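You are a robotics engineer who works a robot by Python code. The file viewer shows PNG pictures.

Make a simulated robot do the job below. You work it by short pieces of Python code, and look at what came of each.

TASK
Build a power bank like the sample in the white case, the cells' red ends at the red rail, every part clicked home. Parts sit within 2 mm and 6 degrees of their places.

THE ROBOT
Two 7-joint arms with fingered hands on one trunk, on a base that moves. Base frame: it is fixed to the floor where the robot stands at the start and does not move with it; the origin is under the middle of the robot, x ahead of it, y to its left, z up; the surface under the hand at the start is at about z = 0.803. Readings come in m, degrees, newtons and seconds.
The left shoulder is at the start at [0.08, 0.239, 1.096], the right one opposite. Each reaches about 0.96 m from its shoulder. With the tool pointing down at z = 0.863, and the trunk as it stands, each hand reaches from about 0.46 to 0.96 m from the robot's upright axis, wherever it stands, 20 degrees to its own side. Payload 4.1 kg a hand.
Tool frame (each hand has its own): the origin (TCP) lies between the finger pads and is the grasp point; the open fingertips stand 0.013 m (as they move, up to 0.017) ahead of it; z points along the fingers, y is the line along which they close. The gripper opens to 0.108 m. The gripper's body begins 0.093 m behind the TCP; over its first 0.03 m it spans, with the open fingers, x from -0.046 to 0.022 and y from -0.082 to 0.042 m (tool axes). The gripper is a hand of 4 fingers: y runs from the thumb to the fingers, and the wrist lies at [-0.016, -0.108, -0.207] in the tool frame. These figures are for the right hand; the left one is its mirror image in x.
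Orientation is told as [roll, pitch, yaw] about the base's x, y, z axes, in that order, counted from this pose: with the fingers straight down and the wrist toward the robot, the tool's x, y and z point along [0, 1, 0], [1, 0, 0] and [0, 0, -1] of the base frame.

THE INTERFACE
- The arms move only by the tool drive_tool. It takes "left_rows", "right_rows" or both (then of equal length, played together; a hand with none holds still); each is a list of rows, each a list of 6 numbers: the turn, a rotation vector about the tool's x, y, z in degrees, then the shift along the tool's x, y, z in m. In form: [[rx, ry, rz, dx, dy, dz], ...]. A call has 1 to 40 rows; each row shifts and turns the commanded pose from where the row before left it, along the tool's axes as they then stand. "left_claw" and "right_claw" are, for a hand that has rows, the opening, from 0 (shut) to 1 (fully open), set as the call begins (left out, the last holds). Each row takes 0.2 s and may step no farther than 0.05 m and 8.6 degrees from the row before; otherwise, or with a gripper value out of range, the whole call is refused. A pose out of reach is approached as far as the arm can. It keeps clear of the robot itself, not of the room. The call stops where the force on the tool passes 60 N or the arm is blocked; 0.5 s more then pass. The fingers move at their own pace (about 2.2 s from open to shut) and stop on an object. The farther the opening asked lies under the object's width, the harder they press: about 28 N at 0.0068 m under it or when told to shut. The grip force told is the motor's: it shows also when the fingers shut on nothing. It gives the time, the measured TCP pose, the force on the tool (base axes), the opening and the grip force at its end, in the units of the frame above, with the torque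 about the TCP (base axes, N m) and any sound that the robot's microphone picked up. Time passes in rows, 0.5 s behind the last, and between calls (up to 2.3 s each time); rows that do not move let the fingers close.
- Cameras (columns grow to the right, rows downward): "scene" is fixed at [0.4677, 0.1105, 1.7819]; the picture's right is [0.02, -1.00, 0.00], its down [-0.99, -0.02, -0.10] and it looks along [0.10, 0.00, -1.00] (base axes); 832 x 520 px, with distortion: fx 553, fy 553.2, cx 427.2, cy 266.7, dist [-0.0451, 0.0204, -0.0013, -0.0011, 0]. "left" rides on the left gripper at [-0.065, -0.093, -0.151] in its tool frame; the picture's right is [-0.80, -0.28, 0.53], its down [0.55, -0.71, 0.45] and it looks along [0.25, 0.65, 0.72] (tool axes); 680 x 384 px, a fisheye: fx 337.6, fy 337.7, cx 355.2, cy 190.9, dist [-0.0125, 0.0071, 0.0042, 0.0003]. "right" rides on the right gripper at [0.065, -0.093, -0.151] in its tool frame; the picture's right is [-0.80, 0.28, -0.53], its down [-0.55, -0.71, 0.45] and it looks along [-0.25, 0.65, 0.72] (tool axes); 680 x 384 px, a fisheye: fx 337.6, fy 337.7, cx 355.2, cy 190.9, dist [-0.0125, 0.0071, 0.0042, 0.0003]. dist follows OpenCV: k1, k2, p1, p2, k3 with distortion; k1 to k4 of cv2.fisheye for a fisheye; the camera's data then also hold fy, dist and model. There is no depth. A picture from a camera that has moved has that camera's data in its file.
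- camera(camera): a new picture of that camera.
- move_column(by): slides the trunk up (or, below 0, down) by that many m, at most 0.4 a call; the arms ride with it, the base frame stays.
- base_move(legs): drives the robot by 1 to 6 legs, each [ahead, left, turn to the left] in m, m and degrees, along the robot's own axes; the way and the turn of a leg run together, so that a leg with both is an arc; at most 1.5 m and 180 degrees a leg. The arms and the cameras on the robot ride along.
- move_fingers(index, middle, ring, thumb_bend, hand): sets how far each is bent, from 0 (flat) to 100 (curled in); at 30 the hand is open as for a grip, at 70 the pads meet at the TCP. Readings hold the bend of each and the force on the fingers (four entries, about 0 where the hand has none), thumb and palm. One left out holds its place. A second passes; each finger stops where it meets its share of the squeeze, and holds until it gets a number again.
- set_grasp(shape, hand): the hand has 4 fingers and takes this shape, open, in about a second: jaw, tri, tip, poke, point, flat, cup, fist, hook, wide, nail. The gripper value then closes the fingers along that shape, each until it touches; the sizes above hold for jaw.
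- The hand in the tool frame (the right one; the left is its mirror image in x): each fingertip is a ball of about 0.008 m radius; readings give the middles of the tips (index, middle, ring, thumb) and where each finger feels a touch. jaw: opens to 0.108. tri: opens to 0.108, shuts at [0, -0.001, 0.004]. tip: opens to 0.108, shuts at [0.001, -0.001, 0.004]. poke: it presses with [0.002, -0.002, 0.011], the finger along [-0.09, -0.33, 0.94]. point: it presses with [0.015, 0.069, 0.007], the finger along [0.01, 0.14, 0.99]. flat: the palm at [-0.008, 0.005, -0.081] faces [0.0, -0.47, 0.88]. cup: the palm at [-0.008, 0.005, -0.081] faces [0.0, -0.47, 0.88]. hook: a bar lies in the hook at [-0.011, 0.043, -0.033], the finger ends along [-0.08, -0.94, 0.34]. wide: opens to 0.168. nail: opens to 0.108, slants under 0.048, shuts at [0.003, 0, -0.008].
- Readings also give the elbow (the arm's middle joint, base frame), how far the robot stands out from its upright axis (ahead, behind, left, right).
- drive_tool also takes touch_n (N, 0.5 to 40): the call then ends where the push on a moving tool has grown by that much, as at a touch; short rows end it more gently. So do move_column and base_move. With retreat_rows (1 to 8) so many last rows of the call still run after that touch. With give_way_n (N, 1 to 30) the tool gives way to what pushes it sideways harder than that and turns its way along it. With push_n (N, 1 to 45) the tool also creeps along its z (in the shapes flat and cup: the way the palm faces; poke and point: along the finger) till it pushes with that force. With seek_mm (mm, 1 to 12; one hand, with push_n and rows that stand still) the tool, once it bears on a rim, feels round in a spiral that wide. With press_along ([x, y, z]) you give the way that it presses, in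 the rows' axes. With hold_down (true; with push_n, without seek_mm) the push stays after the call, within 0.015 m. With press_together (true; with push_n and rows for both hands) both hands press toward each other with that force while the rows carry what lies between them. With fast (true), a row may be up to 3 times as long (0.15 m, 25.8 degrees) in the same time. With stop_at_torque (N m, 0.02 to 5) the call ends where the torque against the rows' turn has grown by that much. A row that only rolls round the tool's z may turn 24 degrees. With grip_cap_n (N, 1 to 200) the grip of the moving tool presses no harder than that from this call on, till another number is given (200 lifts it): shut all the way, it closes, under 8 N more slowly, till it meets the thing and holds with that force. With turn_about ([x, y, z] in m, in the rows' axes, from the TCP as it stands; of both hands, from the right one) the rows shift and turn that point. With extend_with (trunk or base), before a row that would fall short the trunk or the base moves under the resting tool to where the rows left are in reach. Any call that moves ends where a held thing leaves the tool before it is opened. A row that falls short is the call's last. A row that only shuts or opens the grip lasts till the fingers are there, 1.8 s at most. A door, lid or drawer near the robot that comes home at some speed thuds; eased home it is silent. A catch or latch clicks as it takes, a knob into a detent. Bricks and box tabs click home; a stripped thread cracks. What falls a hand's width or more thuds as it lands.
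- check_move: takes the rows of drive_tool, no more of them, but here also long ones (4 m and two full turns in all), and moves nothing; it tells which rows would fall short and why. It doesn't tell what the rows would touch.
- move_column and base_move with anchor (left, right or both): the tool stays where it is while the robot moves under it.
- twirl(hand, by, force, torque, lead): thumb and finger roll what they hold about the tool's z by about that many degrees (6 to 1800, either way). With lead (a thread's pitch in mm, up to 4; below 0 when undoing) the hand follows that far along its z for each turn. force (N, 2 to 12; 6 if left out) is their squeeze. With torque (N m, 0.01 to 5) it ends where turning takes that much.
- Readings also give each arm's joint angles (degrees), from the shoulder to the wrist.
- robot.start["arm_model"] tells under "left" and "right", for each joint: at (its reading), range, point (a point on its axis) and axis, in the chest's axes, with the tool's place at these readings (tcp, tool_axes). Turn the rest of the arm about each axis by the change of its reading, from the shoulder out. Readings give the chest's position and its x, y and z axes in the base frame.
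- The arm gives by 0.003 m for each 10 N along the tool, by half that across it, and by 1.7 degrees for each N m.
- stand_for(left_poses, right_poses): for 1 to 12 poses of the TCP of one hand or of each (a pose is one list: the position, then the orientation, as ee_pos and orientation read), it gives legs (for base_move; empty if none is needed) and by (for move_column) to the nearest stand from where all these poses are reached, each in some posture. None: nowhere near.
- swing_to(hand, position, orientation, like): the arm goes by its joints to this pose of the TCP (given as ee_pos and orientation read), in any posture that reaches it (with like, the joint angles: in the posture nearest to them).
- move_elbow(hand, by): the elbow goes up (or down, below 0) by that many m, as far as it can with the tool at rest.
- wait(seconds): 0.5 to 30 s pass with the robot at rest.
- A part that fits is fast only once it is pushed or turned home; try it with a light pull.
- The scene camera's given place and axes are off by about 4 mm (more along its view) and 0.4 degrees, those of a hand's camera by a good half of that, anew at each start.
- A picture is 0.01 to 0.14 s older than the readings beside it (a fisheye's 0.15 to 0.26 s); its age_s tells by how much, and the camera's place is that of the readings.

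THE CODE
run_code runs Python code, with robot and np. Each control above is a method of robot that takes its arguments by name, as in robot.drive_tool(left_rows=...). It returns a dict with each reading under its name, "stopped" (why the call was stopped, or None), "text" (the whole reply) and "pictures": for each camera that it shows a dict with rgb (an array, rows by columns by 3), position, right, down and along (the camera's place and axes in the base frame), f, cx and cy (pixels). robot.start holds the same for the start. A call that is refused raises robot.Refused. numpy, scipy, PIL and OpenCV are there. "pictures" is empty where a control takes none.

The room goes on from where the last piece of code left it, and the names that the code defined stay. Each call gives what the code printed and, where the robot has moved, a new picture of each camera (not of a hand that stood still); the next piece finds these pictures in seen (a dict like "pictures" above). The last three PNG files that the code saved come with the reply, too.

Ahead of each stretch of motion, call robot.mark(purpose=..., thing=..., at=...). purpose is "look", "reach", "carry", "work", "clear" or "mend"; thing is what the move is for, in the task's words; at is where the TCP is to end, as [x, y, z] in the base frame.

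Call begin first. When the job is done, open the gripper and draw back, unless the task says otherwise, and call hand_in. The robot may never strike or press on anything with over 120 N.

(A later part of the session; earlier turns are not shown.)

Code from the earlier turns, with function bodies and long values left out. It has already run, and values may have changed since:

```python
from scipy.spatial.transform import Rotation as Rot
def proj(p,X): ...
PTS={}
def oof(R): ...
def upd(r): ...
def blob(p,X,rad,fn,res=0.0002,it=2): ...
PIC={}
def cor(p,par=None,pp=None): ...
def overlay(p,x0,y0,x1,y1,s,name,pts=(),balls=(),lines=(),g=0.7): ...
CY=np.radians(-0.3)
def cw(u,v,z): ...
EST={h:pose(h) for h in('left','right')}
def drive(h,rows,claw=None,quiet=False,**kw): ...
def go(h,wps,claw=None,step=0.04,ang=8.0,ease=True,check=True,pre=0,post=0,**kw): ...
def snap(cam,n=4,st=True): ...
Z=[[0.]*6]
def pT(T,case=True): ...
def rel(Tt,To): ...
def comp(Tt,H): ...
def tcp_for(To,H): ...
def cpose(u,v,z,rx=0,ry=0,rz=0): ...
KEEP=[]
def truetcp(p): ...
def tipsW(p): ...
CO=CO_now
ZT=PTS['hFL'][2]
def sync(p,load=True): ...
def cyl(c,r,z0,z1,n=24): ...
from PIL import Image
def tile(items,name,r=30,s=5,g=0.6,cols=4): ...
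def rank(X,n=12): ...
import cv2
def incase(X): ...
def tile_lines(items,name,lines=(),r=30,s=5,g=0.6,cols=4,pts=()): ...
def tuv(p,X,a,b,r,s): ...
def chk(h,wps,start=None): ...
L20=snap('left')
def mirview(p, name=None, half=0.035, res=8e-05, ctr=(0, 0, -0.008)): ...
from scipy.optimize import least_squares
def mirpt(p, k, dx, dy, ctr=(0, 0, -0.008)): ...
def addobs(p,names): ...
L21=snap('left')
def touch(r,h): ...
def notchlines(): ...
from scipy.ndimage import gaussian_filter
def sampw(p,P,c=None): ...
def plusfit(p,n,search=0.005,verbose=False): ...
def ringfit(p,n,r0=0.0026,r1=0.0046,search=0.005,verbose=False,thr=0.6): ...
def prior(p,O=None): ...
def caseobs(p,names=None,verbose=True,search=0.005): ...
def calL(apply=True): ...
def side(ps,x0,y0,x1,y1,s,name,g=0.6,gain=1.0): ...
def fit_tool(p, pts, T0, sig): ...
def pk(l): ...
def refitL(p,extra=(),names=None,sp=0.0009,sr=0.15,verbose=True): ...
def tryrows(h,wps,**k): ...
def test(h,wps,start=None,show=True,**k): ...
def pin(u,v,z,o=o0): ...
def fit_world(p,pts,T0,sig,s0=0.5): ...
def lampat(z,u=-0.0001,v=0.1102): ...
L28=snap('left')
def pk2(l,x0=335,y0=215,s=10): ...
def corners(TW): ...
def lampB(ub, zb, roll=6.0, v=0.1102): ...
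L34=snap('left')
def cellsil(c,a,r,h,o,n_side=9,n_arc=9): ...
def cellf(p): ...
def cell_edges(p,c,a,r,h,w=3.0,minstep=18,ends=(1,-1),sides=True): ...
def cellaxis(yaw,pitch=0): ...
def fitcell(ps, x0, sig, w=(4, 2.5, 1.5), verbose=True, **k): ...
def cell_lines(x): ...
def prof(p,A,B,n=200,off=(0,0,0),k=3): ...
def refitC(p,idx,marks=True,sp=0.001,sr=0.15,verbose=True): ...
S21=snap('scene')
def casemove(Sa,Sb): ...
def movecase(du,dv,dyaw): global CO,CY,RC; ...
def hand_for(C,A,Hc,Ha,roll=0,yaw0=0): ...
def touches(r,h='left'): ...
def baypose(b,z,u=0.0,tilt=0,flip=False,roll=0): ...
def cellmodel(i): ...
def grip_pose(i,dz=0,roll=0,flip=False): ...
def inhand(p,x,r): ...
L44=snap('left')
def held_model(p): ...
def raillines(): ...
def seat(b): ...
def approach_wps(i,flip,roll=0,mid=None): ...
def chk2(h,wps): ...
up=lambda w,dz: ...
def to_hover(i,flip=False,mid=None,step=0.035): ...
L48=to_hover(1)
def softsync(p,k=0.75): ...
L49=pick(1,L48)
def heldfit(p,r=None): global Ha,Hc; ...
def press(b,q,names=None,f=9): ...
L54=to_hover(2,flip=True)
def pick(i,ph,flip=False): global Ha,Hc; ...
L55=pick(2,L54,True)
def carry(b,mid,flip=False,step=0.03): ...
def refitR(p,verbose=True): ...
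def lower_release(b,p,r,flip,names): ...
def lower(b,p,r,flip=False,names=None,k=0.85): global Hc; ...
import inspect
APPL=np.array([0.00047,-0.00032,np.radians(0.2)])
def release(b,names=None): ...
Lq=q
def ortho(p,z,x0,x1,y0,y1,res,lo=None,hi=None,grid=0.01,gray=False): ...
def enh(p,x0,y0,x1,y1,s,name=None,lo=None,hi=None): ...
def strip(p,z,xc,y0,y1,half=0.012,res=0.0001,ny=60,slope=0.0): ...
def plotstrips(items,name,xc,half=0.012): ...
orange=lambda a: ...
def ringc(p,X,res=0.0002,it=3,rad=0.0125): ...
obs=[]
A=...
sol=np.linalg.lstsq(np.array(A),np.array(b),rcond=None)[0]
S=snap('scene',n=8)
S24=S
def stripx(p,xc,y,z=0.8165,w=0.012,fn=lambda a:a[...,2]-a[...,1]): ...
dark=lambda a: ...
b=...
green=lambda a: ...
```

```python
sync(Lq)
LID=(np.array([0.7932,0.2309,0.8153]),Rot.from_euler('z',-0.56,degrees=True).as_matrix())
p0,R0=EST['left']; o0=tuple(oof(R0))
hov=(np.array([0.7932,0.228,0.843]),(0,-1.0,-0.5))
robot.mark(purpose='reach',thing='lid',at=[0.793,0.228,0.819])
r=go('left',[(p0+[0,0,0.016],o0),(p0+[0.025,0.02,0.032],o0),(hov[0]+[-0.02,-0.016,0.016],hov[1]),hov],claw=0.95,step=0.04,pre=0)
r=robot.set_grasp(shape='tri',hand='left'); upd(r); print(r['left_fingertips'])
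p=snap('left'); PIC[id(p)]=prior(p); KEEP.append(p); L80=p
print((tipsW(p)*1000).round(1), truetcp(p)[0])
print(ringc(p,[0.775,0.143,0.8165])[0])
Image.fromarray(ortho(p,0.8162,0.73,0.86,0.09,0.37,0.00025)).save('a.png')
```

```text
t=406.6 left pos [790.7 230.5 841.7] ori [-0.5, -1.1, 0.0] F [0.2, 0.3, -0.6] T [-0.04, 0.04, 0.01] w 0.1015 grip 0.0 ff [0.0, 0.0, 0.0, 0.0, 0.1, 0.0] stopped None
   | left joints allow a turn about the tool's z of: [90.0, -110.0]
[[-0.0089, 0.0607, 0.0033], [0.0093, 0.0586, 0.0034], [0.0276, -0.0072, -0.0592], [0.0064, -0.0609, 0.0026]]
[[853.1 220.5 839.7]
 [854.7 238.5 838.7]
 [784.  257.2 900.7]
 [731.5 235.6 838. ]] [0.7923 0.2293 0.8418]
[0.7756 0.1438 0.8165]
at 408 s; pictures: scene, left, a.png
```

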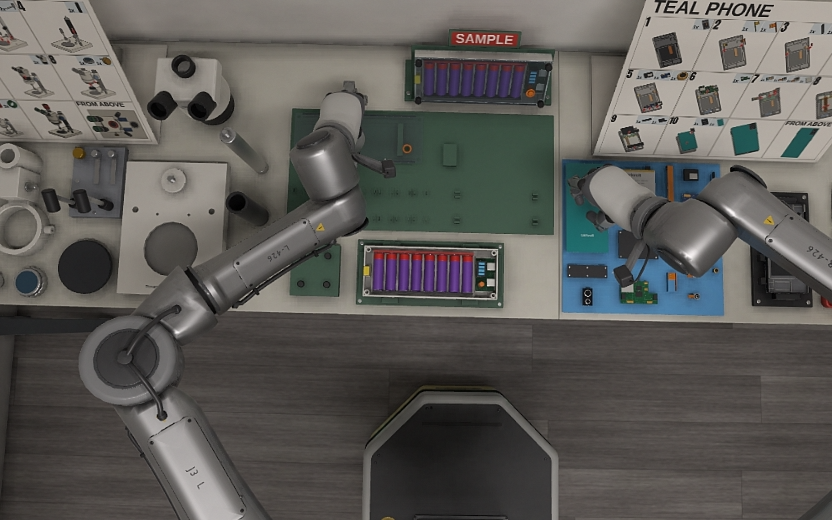

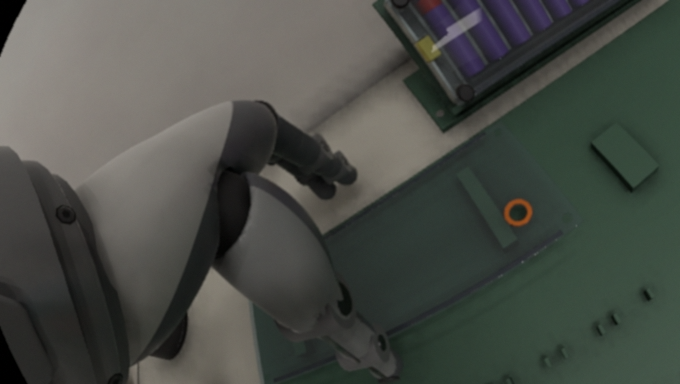

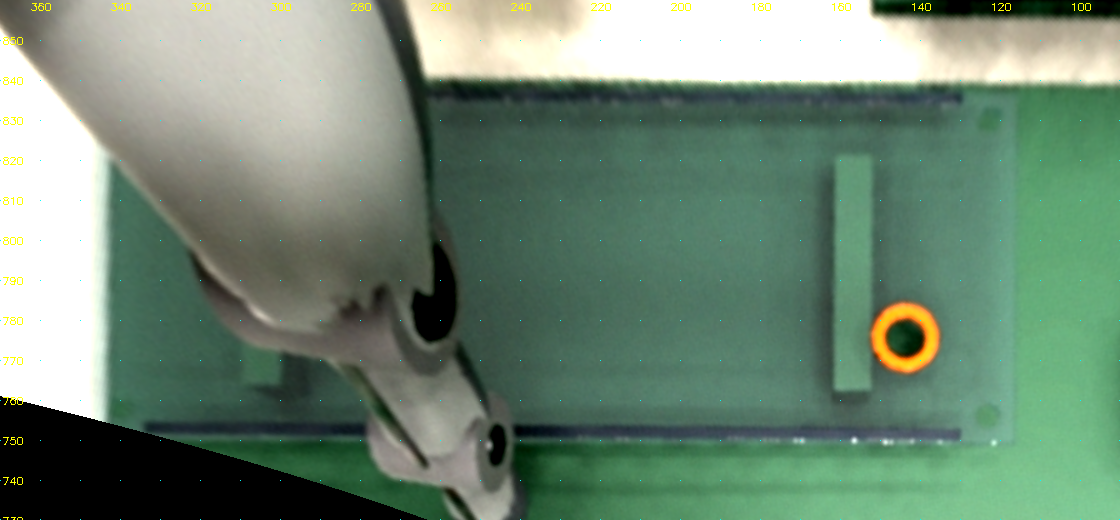

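```python
S25=snap('scene',n=8); d=casemove(S21,S25); print(d-APPL)
movecase(*(d-APPL)); APPL=d.copy(); print(CO,np.degrees(CY))
for n in ['hFL','hFR','hNL','hNR']: ringfit(S25,n,verbose=True)
print()
LT=0.001 # top above mid-plane
def lw(T,u,v,w=LT): return T[0]+T[1]@np.array([u,v,w])
def lidlines(T):
    c=[(-0.0437,-0.1153),(0.0437,-0.1153),(0.0437,0.1153),(-0.0437,0.1153)]
    L=[(lw(T,*c[i]),lw(T,*c[(i+1)%4])) for i in range(4)]
    for (u,v,r) in [(-0.018,-0.088,0.0084),(-0.018,-0.088,0.0044)]+[(a*0.037,b*0.109,0.0029) for a in(-1,1) for b in(-1,1)]:
        t=np.linspace(0,2*np.pi,17); L+=[(lw(T,u+r*np.cos(t[i]),v+r*np.sin(t[i])),lw(T,u+r*np.cos(t[i+1]),v+r*np.sin(t[i+1]))) for i in range(16)]
    return L
def lidobs(p,T,near=(),far=(),holes=(),ring=True,fn=lambda a:a[...,2]-a[...,1],verbose=True,half=0.005):
    c=cor(p); O=[]
    if ring:
        X,_=ringc(p,lw(T,-0.018,-0.088,LT+0.0003)); O.append(('pt',np.array([-0.018,-0.088,LT+0.0003]),proj(c,X),None,0.25))
        if verbose: print('ring',((T[1].T@(X-T[0]))[:2]*1000).round(2),end='; ')
    for a,b in holes:
        uv,X=blob(p,lw(T,a*0.037,b*0.109),0.0045,lambda a:a[...,1]-a[...,2],it=4); O.append(('pt',np.array([a*0.037,b*0.109,LT]),uv,None,0.6))
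        if verbose: print('hole',((T[1].T@(X-T[0]))[:2]*1000).round(2),end='; ')
    for sg,vs in ((-1,near),(1,far)):
        out=[]
        for v in vs:
            us=sg*0.0419+np.arange(-half,half,0.0001); vv=np.linspace(v-0.007,v+0.007,40)
            P=T[0]+us[None,:,None]*T[1][:,0]+vv[:,None,None]*T[1][:,1]+(LT+0.0002)*T[1][:,2]
            im,ok=sampw(p,P)
            if ok.mean()<0.95: continue
            f=np.median(fn(im),0); k=np.exp(-0.5*(np.arange(-30,31)/12.)**2); g=np.convolve(np.pad(f,30,'edge'),k/k.sum(),'valid'); i=np.argmax(g)
            if i<5 or i>len(g)-6: continue
            X=lw(T,us[i],v,LT+0.0002); a=proj(c,X); t=proj(c,X+0.002*T[1][:,1])-a; n=np.array([-t[1],t[0]])/np.linalg.norm(t)
            O.append(('ln',np.array([sg*0.0419,v,LT+0.0002]),a,n,0.5)); out.append(round(us[i]*1000,1))
        if verbose and len(vs): print('strip',out,end='; ')
    if verbose: print()
    return O
def lidres(c,T,O):
    res=[]
    for k,X,uv,n,s in O:
        e=proj(c,T[0]+T[1]@X)-uv; res+=list(e/s) if k=='pt' else [e@n/s]
    return res
def refit_lid(p,O,T,sp=0.001,sr=0.15):
    pr=prior(p); fun=lambda d:np.r_[lidres(cor(p,None,pr+d),T,O),d[:3]/np.radians(sr),d[3:]/sp]
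    s=least_squares(fun,np.zeros(6),x_scale=1e-3,loss='soft_l1'); PIC[id(p)]=pr+s.x; KEEP.append(p)
    print('  refit_lid',np.degrees(s.x[:3]).round(2),(s.x[3:]*1000).round(2),'rms',np.sqrt(np.mean(s.fun[:-6]**2)).round(2),'tcp',(truetcp(p)[0]*1000).round(1),np.round(oof(truetcp(p)[1]),2),'EST',(EST['left'][0]*1000).round(1))
O=lidobs(p,LID,near=[-0.085,-0.06,-0.035,-0.01,0.06,0.085],far=[-0.085,-0.06,-0.035,-0.01,0.015],holes=[(-1,-1),(1,-1)])
refit_lid(p,O,LID)
O=lidobs(p,LID,near=[-0.085,-0.06,-0.035,-0.01,0.06,0.085],far=[-0.085,-0.06,-0.035,-0.01,0.015],holes=[(-1,-1),(1,-1)])
overlay(p,250,100,600,384,3,'a.png',lines=lidlines(LID),g=0.55)
print((tipsW(p)*1000).round(1))
```

```text
du,dv mm [-0.04 -0.32] yaw 0.116
[-0.0005  0.     -0.0015]
[0.5521 0.098 ] -0.6963766809447326
hFL -0.64 -0.56 0.96; hFR -0.44 -0.48 0.94; hNL -0.71 -0.26 0.91; hNR -0.33 -0.15 0.94; 
ring [-16.82 -87.26]; hole [ -36.37 -107.93]; hole [  37.14 -107.83]; strip [np.float64(-40.7), np.float64(-40.7), np.float64(-40.9), np.float64(-40.9), np.float64(-40.9), np.float64(-40.9)]; strip [np.float64(42.4), np.float64(42.4), np.float64(42.4), np.float64(42.4), np.float64(42.3)]; 
  refit_lid [-0.01 -0.04 -0.05] [-1.4  -0.65  1.02] rms 0.58 tcp [790.9 228.7 842.8] [-0.35 -1.14  0.02] EST [793.2 228.  843. ]
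ring [-17.79 -88.04]; hole [ -37.48 -108.82]; hole [  36.5 -108.8]; strip [np.float64(-41.9), np.float64(-41.8), np.float64(-41.9), np.float64(-42.0), np.float64(-41.9), np.float64(-41.9)]; strip [np.float64(41.8), np.float64(41.8), np.float64(41.8), np.float64(41.9), np.float64(41.7)]; 
[[851.7 219.8 840.8]
 [853.3 237.8 839.7]
 [782.5 256.6 901.7]
 [730.1 235.  839. ]]
at 408 s; pictures: scene, a.png
```

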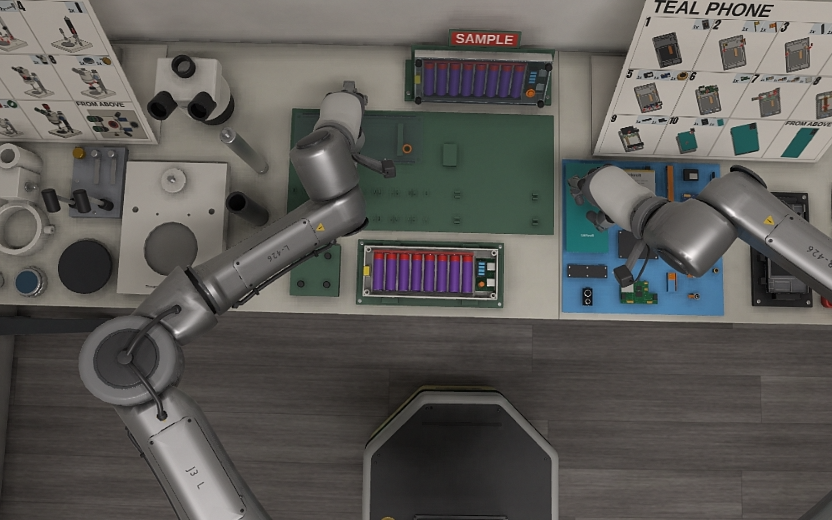

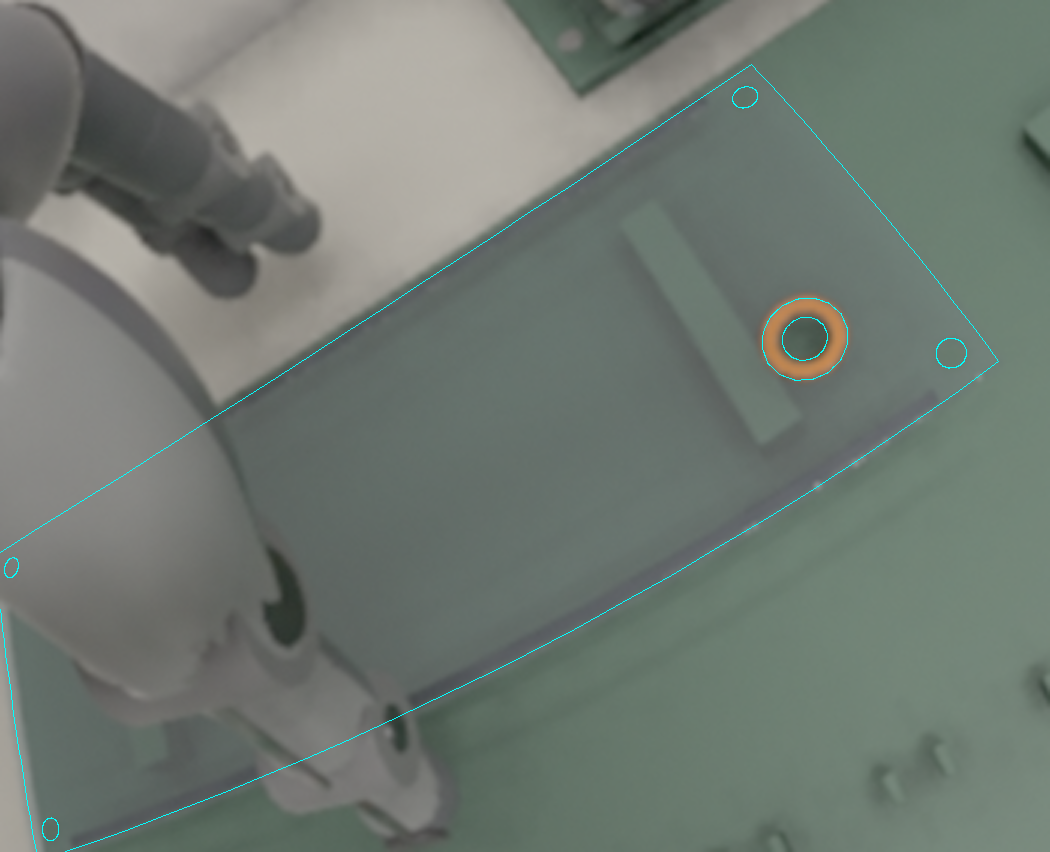

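```python
sync(p)
r=go('left',[(np.array([0.7935,0.2282,0.829]),(0,-0.8,-0.55)),(np.array([0.7935,0.2282,0.8180]),(0,-0.8,-0.55))],claw=0.94,step=0.007,touch_n=3,grip_cap_n=12); touch(r,'left')
p=snap('left'); PIC[id(p)]=prior(p); KEEP.append(p); L81=p
O=lidobs(p,LID,near=[-0.085,-0.06,-0.035,0.06,0.085],far=[-0.085,-0.06,-0.035],holes=[(-1,-1),(1,-1)])
refit_lid(p,O,LID); tw=tipsW(p); print((tw*1000).round(1))
overlay(p,250,100,600,384,3,'a.png',lines=lidlines(LID),balls=[(tw[i],0.008) for i in (0,1,3)],g=0.55)
```

```text
t=410.3 left pos [795.1 229.7 817. ] ori [0.1, -0.4, -0.6] F [0.0, -0.5, 0.1] T [0.0, 0.0, -0.01] w 0.1009 grip 0.0 ff [0.0, 0.0, 0.0, 0.0, 0.0, 0.0] stopped None
   | left joints allow a turn about the tool's z of: [30.0, -100.0]
['left_fingertips: [[-0.0087, 0.058, 0.0045], [0.0087, 0.0585, 0.0039], [0.0271, -0.0077, -0.0591], [0.007, -0.0583, 0.003]]']
ring [-16.78 -87.19]; hole [ -36.45 -107.9 ]; hole [  37.11 -107.98]; strip [np.float64(-40.7), np.float64(-40.7), np.float64(-40.7), np.float64(-40.5)]; strip [np.float64(42.7), np.float64(42.6), np.float64(42.6)]; 
  refit_lid [-0.04 -0.05  0.04] [-1.47 -0.69  0.62] rms 0.76 tcp [794.8 227.7 818.2] [ 0.03 -0.35 -0.58] EST [793.5 228.2 818. ]
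[[852.8 218.4 814.1]
 [853.5 235.8 814.7]
 [787.1 254.9 877.3]
 [736.6 235.3 814.9]]
at 411 s; pictures: scene, left, a.png
```

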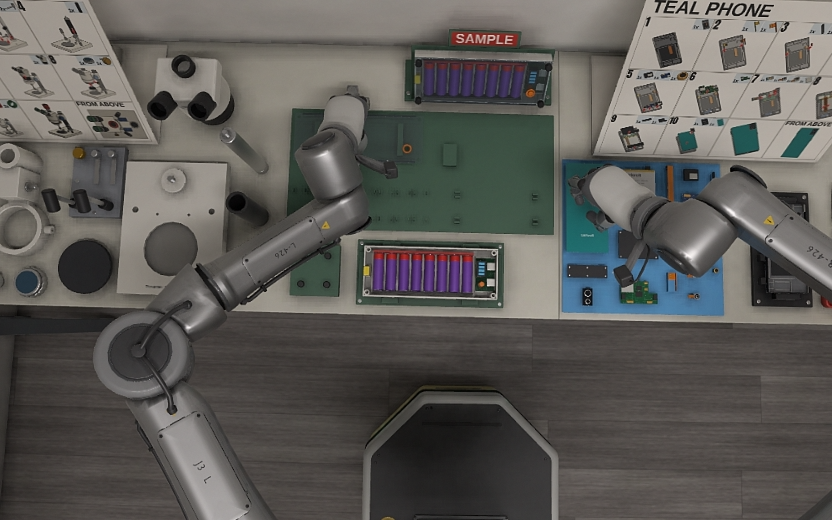

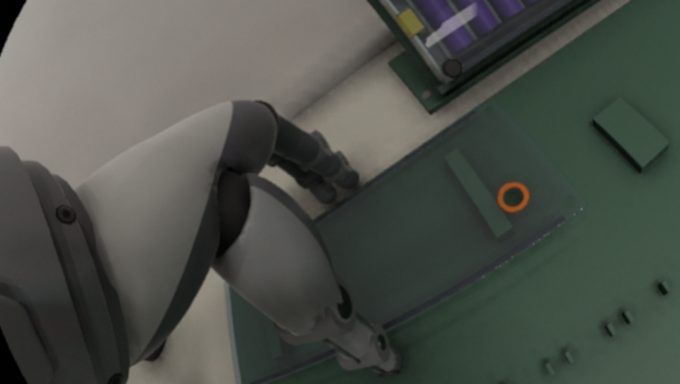

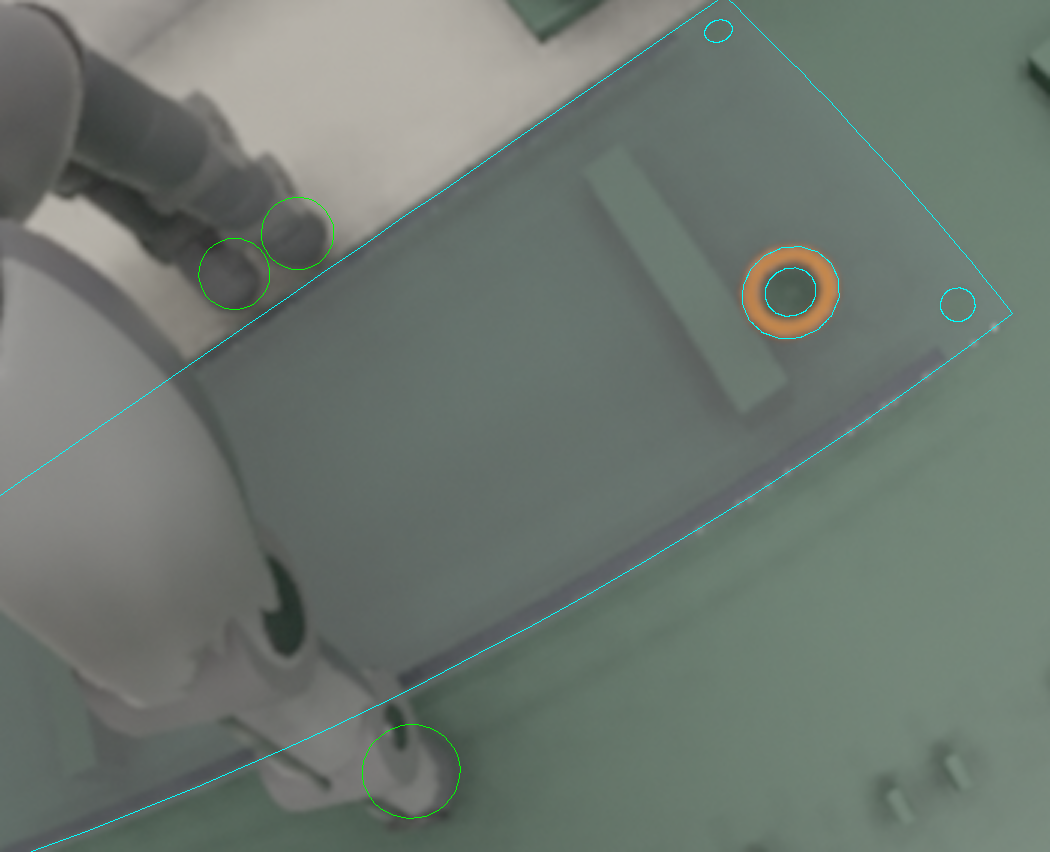

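```python
r=drive('left',[[0.4,0,0,0,-0.0012,-0.0004]]); print(oof(EST['left'][1]))
r=drive('left',Z,claw=0.0,grip_cap_n=12); touch(r,'left')
p=snap('left'); PIC[id(p)]=PIC[id(L81)]-prior(L81)+prior(p); KEEP.append(p); L82=p
O=lidobs(p,LID,near=[-0.085,-0.06,-0.035,0.06,0.085],far=[-0.085,-0.06,-0.035],holes=[(-1,-1),(1,-1)])
tw=tipsW(p); print((tw*1000).round(1),truetcp(p)[0])
overlay(p,250,100,600,384,3,'a.png',lines=lidlines(LID),balls=[(tw[i],0.008) for i in (0,1,3)],g=0.55)
```

```text
t=411.3 left pos [793.4 230.2 817.6] ori [0.0, -0.4, -0.6] F [0.4, 0.0, -0.3] T [-0.03, -0.02, -0.01] w 0.1009 grip 0.0 ff [0.1, 0.1, 0.0, 0.0, 0.0, 0.1] stopped None
   | left joints allow a turn about the tool's z of: [80.0, -100.0]
[ 0.   -0.4  -0.55]
t=413.0 left pos [793.5 230.1 817.5] ori [0.0, -0.4, -0.6] F [0.4, 0.1, -0.5] T [0.0, 0.0, 0.01] w 0.0838 grip 11.6 ff [5.4, 6.6, 0.0, 0.0, 11.9, 0.0] stopped None
   | left joints allow a turn about the tool's z of: [80.0, -100.0]
['left_fingertips: [[-0.0098, 0.0504, 0.0048], [0.0094, 0.0494, 0.0048], [0.0264, -0.007, -0.067], [0.0053, -0.049, 0.0026]]', 'left_touch: [[-0.0102, 0.0447, 0.0038], [0.0095, 0.0452, 0.0042], -, [0.0058, -0.0428, 0.0023]]']
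ring [-17.15 -88.26]; hole [ -37.18 -108.99]; hole [  37.34 -109.68]; strip [np.float64(-41.3), np.float64(-41.2), np.float64(-41.0), np.float64(-40.3)]; strip [np.float64(42.9), np.float64(42.9), np.float64(43.0)]; 
[[843.6 217.8 814. ]
 [842.8 237.  814. ]
 [787.4 254.4 887.8]
 [744.3 233.9 815.6]] [0.7932 0.2281 0.8185]
at 413 s; pictures: scene, left, a.png
```

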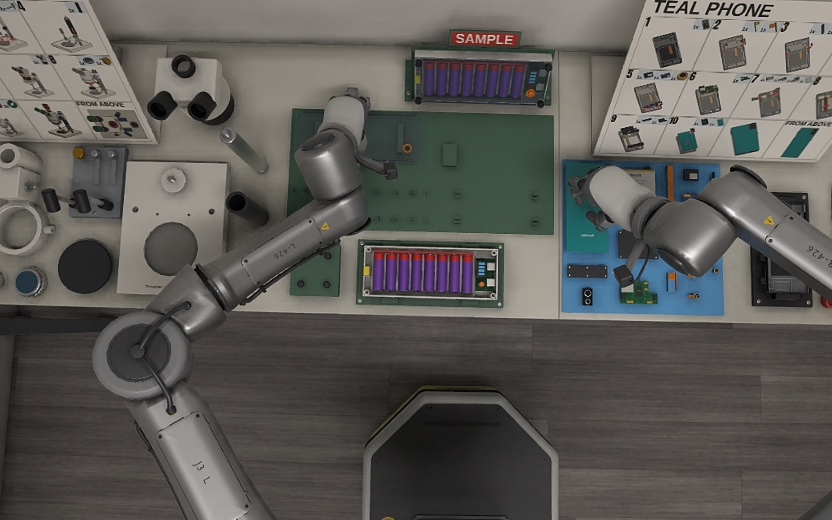

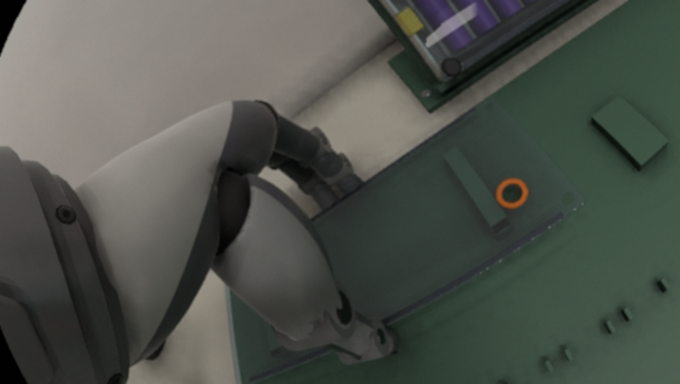

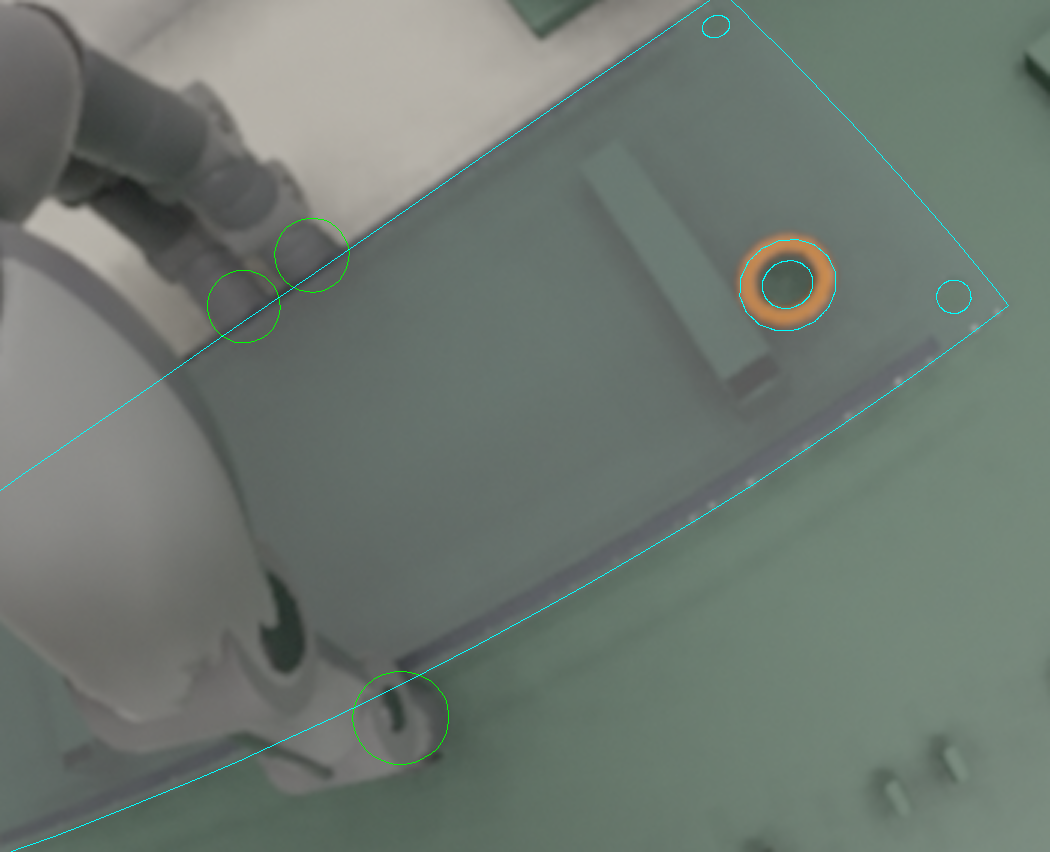

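```python
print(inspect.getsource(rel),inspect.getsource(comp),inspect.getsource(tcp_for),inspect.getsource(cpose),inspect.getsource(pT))
sync(p)
H0=rel(truetcp(p),(LID[0]+[0.0008,-0.0002,0.0003],LID[1]))
robot.mark(purpose='carry',thing='lid',at=[0.552,0.095,0.8335])
p0,R0=EST['left']; o0=tuple(oof(R0))
r=go('left',[(p0+[0,0,0.012],o0),(p0+[-0.012,-0.004,0.034],o0)],step=0.008); touch(r,'left')
p=snap('left'); PIC[id(p)]=PIC[id(L81)]-prior(L81)+prior(p); KEEP.append(p); L83=p
T=comp(truetcp(p),H0)
O=lidobs(p,T,near=[-0.085,-0.06,-0.035,0.06,0.085],far=[-0.085,-0.06,-0.035],holes=[(-1,-1),(1,-1)])
overlay(p,250,100,600,384,3,'a.png',lines=lidlines(T),g=0.55)
```

```text
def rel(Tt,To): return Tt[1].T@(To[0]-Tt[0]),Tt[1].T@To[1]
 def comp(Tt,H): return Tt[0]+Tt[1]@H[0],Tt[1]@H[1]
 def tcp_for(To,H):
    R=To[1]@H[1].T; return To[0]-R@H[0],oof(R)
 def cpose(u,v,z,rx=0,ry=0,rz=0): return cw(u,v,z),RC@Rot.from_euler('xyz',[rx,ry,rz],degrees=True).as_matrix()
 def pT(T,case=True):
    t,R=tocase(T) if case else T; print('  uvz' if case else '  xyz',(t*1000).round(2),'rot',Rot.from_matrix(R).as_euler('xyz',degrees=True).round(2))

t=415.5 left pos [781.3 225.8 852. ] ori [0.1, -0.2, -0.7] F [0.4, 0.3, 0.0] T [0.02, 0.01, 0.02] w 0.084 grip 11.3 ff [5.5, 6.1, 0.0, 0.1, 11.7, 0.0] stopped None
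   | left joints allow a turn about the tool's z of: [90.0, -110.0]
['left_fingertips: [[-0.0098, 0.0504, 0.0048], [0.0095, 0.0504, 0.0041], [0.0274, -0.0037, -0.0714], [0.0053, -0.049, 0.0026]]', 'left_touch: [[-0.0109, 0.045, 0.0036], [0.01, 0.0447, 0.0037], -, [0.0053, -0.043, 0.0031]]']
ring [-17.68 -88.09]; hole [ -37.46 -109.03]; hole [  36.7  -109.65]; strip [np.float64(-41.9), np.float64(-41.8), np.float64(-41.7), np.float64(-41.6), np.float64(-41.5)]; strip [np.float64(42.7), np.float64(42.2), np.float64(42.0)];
at 416 s; pictures: scene, left, a.png
```

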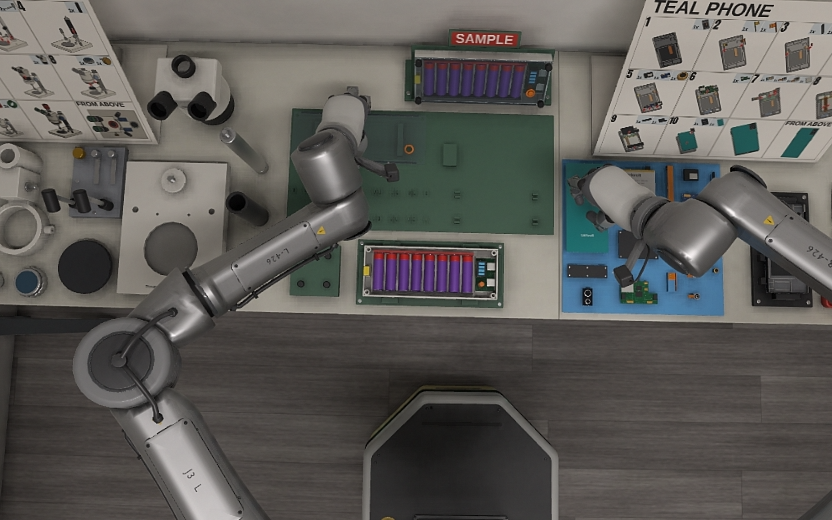

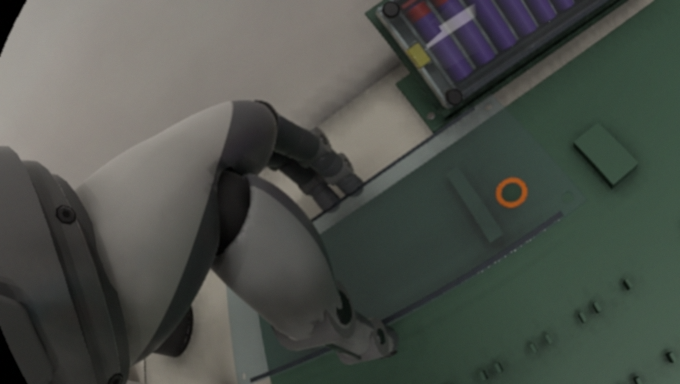

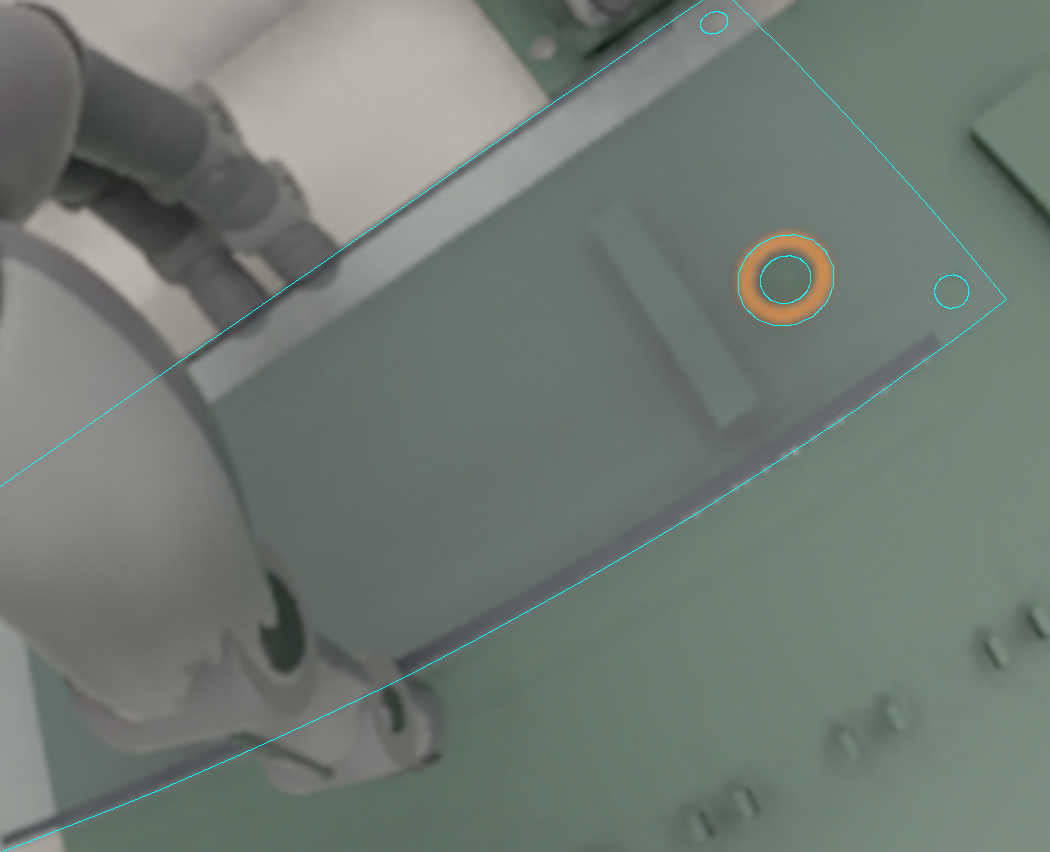

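```python
def fit_lid(ps_O,T0,sig=(0.001,0.001,0.0007,0.5,0.7,0.5)):
    def mk(x): return (T0[0]+x[:3], Rot.from_rotvec(x[3:]).as_matrix()@T0[1])
    fun=lambda x:np.r_[np.concatenate([lidres(cor(p),mk(x),O) for p,O in ps_O]),x[:3]/np.array(sig[:3]),x[3:]/np.radians(sig[3:])]
    s=least_squares(fun,np.zeros(6),x_scale=1e-3,loss='soft_l1')
    print('  fit_lid d',(s.x[:3]*1000).round(2),np.degrees(s.x[3:]).round(2),'rms',np.sqrt(np.mean(s.fun[:-6]**2)).round(2),'sd',(np.sqrt(np.diag(np.linalg.inv(s.jac.T@s.jac)))*[1e3,1e3,1e3,57.3,57.3,57.3]).round(2)); return mk(s.x)
O=lidobs(p,T,near=[-0.09,-0.07,-0.05,-0.03,0.06,0.08],holes=[(-1,-1)])
T=fit_lid([(p,O)],T); HL=rel(truetcp(p),T); pT(T,False); print(HL[0])
sync(p)
hv=tcp_for(cpose(0,0,0.8425),HL); print(hv)
p0,R0=EST['left']; o0=tuple(oof(R0))
r=go('left',[(p0+[-0.03,-0.016,0.008],o0),(hv[0]+[0.02,0.011,0.013],hv[1]),(hv[0]+[0.002,0.001,0.006],hv[1]),hv],step=0.028); touch(r,'left')
p=snap('left'); L84=p; PIC[id(p)]=prior(p); KEEP.append(p)
caseobs(p,['hFR','hNR','hNL'])
T=comp(truetcp(p),HL); pT(T)
overlay(p,250,100,600,384,3,'a.png',lines=lidlines(T),pts=[PTS[n] for n in ['hFR','hNR','hNL']],g=0.6)
R=snap('right'); refitR(R); overlay(R,20,0,220,190,5,'b.png',lines=lidlines(T),pts=[PTS[n] for n in ['hFR','hNR']],g=0.7)
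```

```text
ring [-17.68 -88.09]; hole [ -37.46 -109.03]; strip [np.float64(-41.9), np.float64(-41.7), np.float64(-41.8), np.float64(-41.7), np.float64(-41.6), np.float64(-41.5)]; 
  fit_lid d [ 0.15 -0.05  0.39] [-0.2  -0.17 -0.16] rms 0.63 sd [0.34 0.18 0.73 0.47 0.69 0.2 ]
  xyz [781.84 226.35 850.29] rot [-0.09  0.02 -0.82]
[0.0026 0.0009 0.0025]
(array([0.5512, 0.0955, 0.845 ]), array([ 0.2205, -0.1709, -0.5567]))
t=418.9 left pos [550.6  98.5 843. ] ori [0.0, -0.4, -0.8] F [0.0, -0.2, -0.5] T [0.04, 0.04, -0.01] w 0.0845 grip 12.3 ff [5.3, 6.5, 0.0, 0.0, 11.8, 0.0] stopped None
   | left joints allow a turn about the tool's z of: [70.0, -70.0]
['left_fingertips: [[-0.0098, 0.0504, 0.0048], [0.0086, 0.05, 0.0044], [0.0274, -0.0037, -0.0714], [0.0053, -0.049, 0.0026]]', 'left_touch: [[-0.0095, 0.0448, 0.0039], [0.0099, 0.0453, 0.0038], -, [0.0054, -0.043, 0.0037]]']
hFR 0.08 -0.18 0.97; hNR -0.21 -0.12 0.94; 
  uvz [  0.58   1.8  840.97] rot [-0.05  0.07 -0.27]
hFR 0.01 0.96 0.95; hNR 0.8 0.89 0.96; p7 no 0.48294318
at 420 s; pictures: scene, left, a.png, b.png
```

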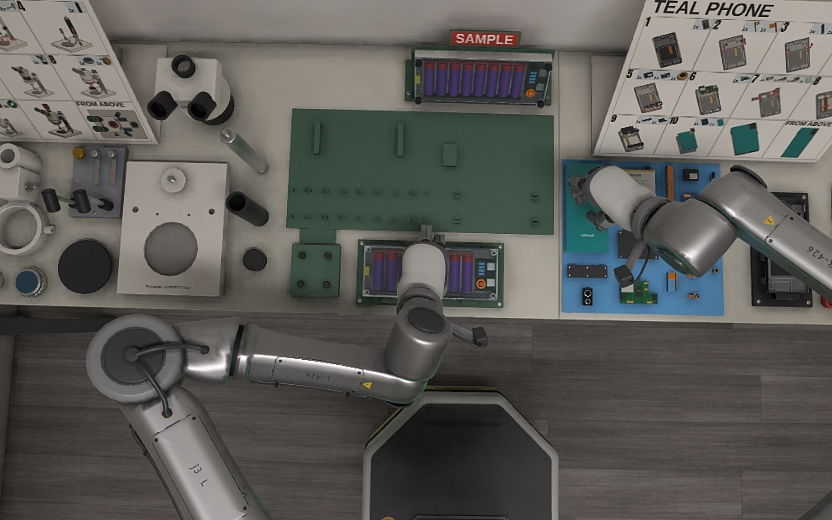

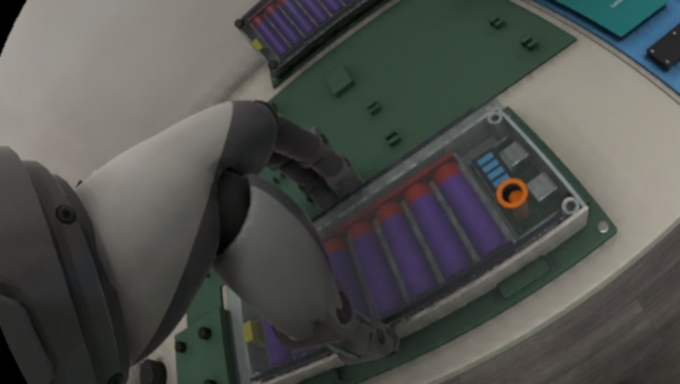

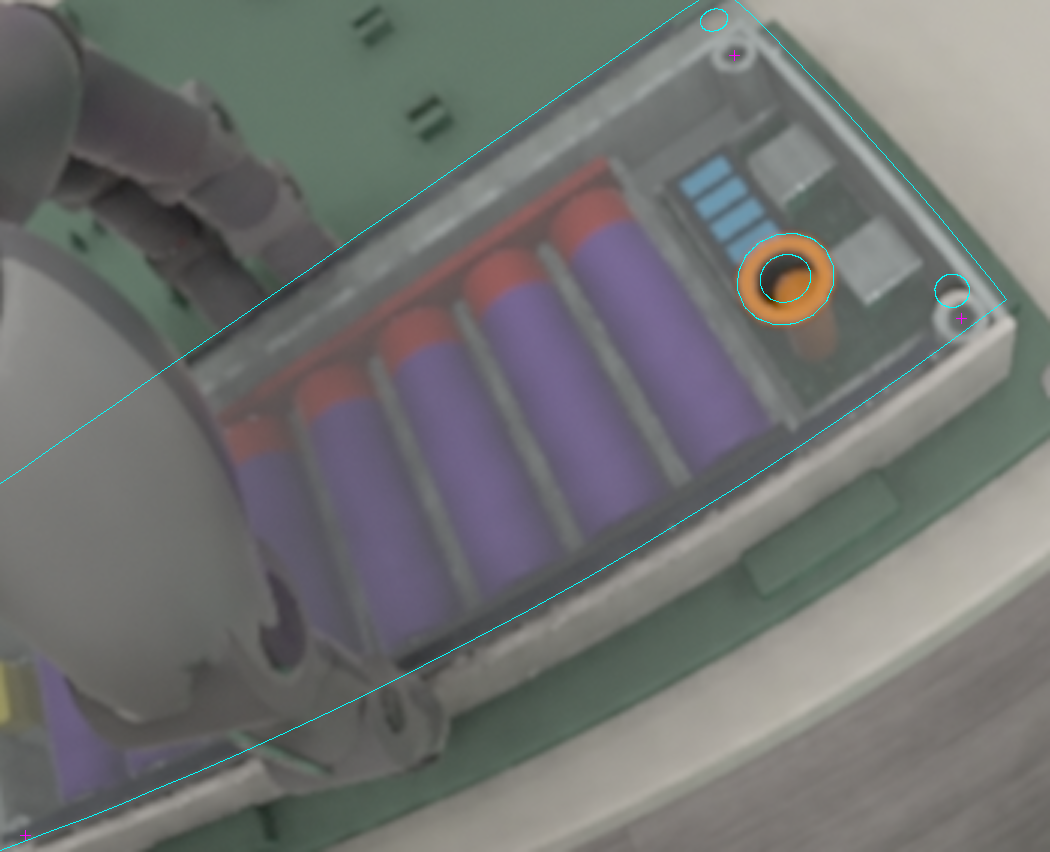

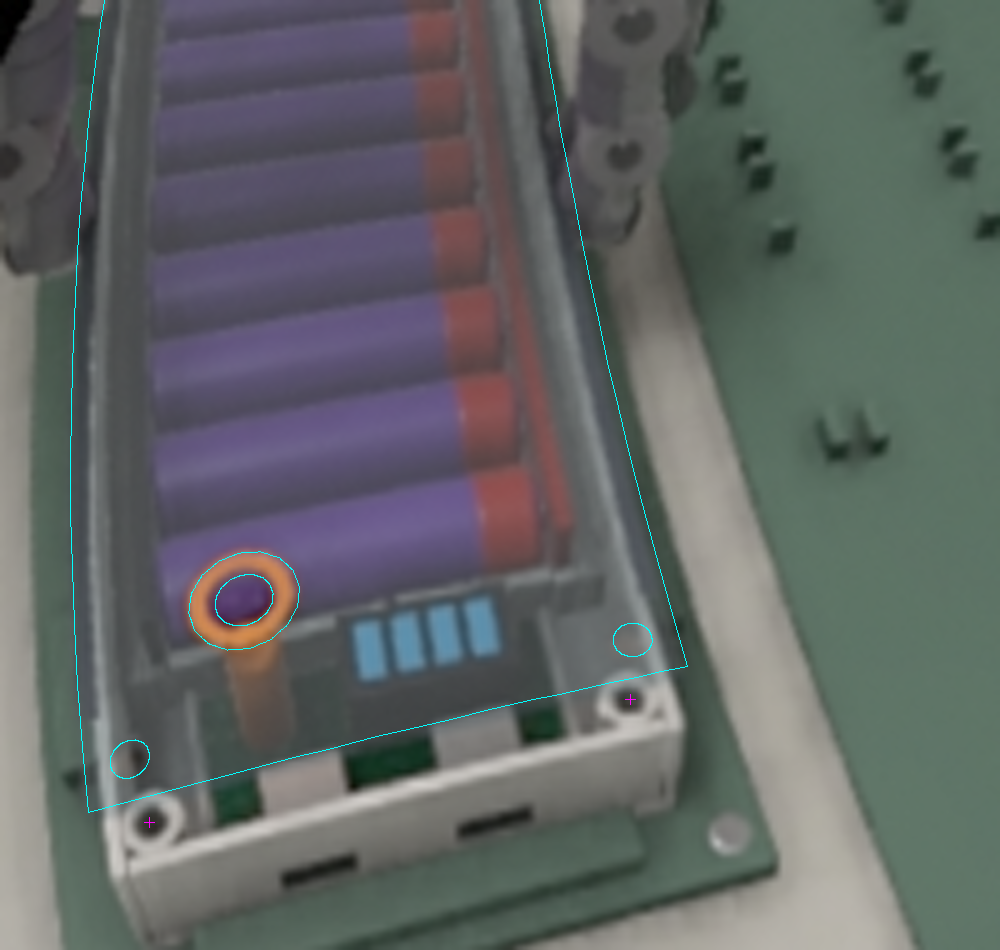

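```python
refitL(p,names=['hFR','hNR'])
T=comp(truetcp(p),HL); pT(T)
OL=lidobs(p,T); OR=lidobs(R,T)
T2=fit_lid([(p,OL),(R,OR)],T,sig=(0.0005,0.0005,0.0007,0.5,0.3,0.2)); pT(T2)
S=snap('scene',n=8); S26=S
Os=lidobs(S,T2,near=[-0.09,-0.07,0.06,0.08,0.09],far=[-0.09,-0.07,-0.05,0.04,0.06,0.08,0.09],fn=lambda a:-a[...,1],half=0.004)
for n in ['hFL','hFR','hNL','hNR']: ringfit(S,n,verbose=True)
overlay(S,350,232,510,315,7,'a.png',lines=lidlines(T2),pts=[PTS[n] for n in ['hFR','hNR','hNL','hFL']],g=0.7)
overlay(p,210,270,330,384,7,'b.png',lines=lidlines(T2)+[(cw(-0.0437,0.05,ZT),cw(-0.0437,0.1153,ZT)),(cw(-0.0437,0.1153,ZT),cw(0.0437,0.1153,ZT))],pts=[PTS[n] for n in ['hFR','hNR','hNL','hFL']],g=0.6)
```

```text
refitL 2 [0.02 0.02 0.02] [ 0.25  0.05 -0.3 ] rms 0.19 tcp [552.1  97.3 843.2] EST [551.2  95.5 845. ]
  uvz [  0.82   1.85 840.67] rot [-0.04  0.09 -0.25]
ring [-19.08 -88.03]; 
ring [-18.59 -89.29]; 
  fit_lid d [-0.42 -0.23 -0.51] [ 0.43 -0.03 -0.07] rms 0.51 sd [0.33 0.14 0.75 0.5  0.3  0.2 ]
  uvz [  0.4    1.62 840.16] rot [ 0.39  0.07 -0.32]
ring [-18.52 -88.35]; strip [np.float64(-40.6), np.float64(-41.3), np.float64(-40.8)]; strip [np.float64(44.4), np.float64(44.9)]; 
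hFL -0.82 -0.71 0.9; hFR -0.62 -0.48 0.92; hNL -0.86 -0.24 0.86; hNR -0.52 -0.21 0.91;
at 420 s; pictures: scene, a.png, b.png
```

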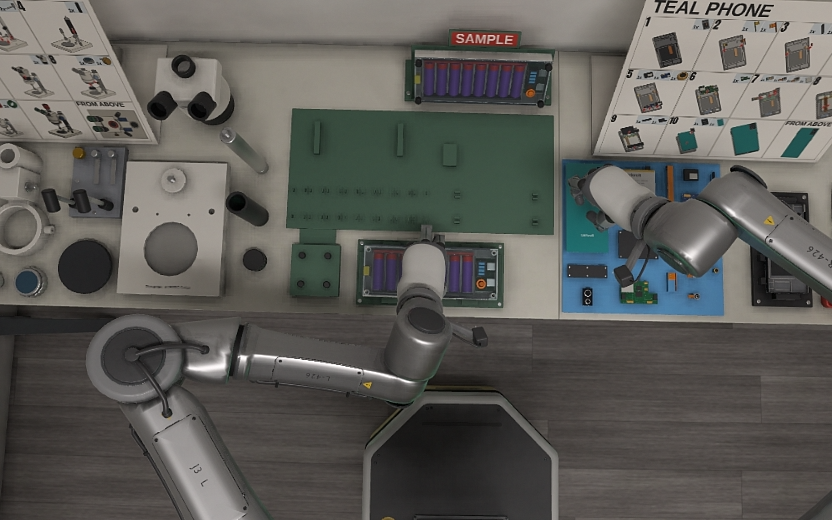

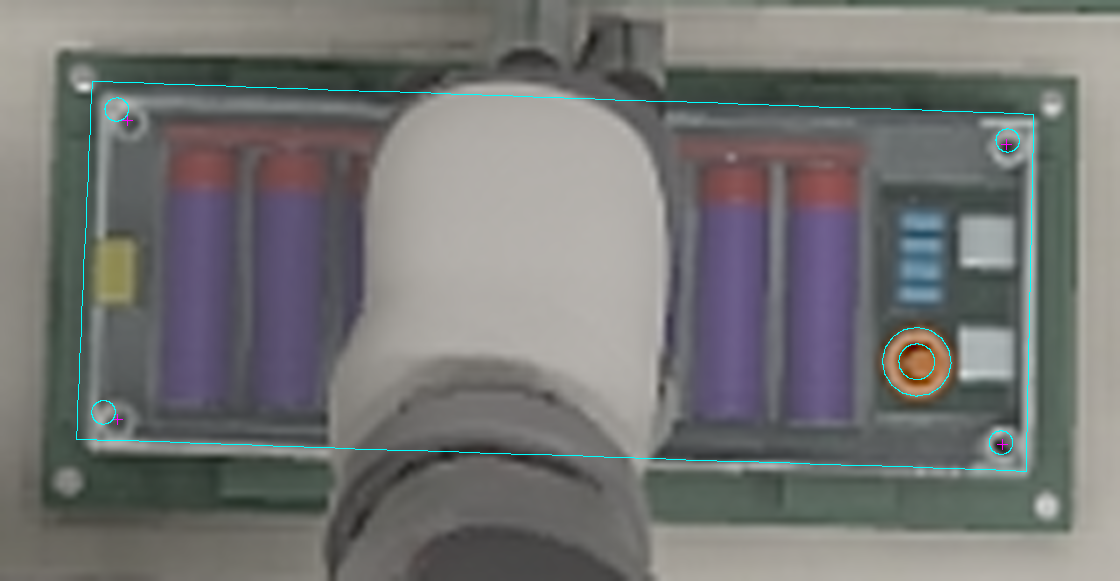

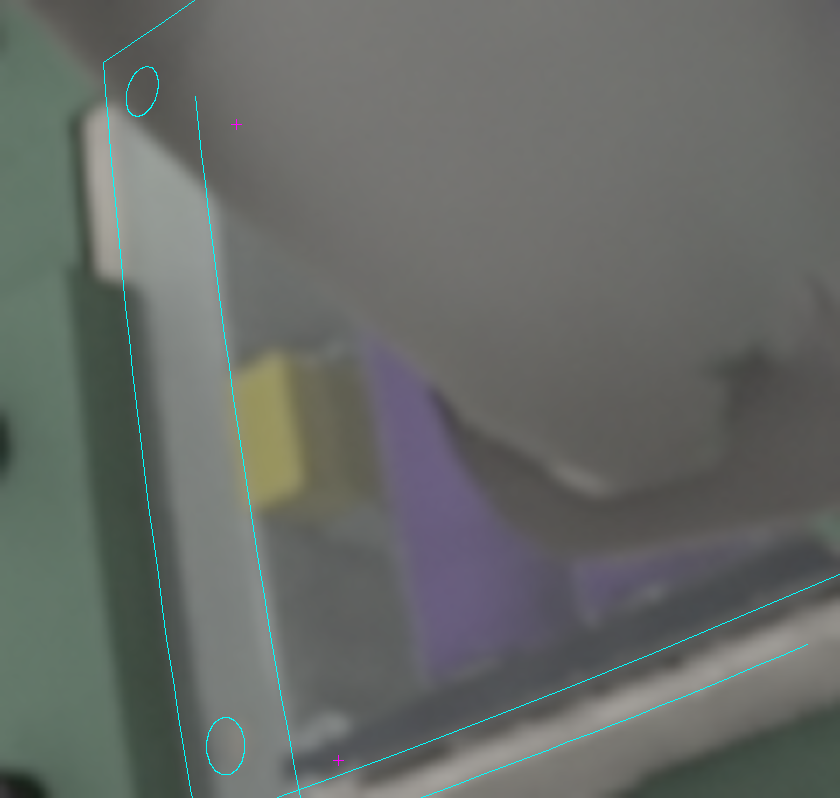

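```python
def ringedge(p,X,r0=0.0084,verbose=True):
    X=np.array(X,float)
    for it in range(3):
        th=np.linspace(0,2*np.pi,48,endpoint=False); rs=np.arange(r0-0.0022,r0+0.003,0.0001)
        P=X+np.stack([np.cos(th)[:,None]*rs,np.sin(th)[:,None]*rs,np.zeros((48,len(rs)))],-1)
        im,ok=sampw(p,P); v=orange(im); out=v[:,-6:].mean(1); inn=v[:,:6].mean(1); good=(inn-out)>0.75*np.percentile(inn-out,75)
        rr=[]
        for i in range(48):
            h=(inn[i]+out[i])/2; j=np.argmax(v[i]<h); j=max(j,1); rr.append(rs[j-1]+0.0001*(v[i,j-1]-h)/(v[i,j-1]-v[i,j]+1e-6))
        rr=np.array(rr); A=np.c_[np.cos(th),np.sin(th),np.ones(48),np.cos(2*th),np.sin(2*th)][good]
        s=least_squares(lambda x:np.r_[(A@x-rr[good])/0.0001,x[3:]/0.0001],[0,0,r0,0,0],loss='soft_l1',x_scale=1e-3).x; X[:2]+=s[:2]
    if verbose: print('ringedge',incase(X).round(2),'r',round(s[2]*1000,2),'n',good.sum())
    return X
Tm=comp(truetcp(p),HL)
for pp in (p,R,S): ringedge(pp,lw(Tm,-0.018,-0.088,LT+0.0003))
print(incase(lw(Tm,-0.018,-0.088,LT+0.0003)))
```

```text
ringedge [-17.89 -86.03 842.06] r 8.13 n 48
ringedge [-18.27 -85.77 842.06] r 8.14 n 42
ringedge [-18.53 -86.38 842.06] r 8.58 n 48
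[-17.563  -86.0696 842.0596]
at 420 s; pictures: none, as the robot has not moved
```

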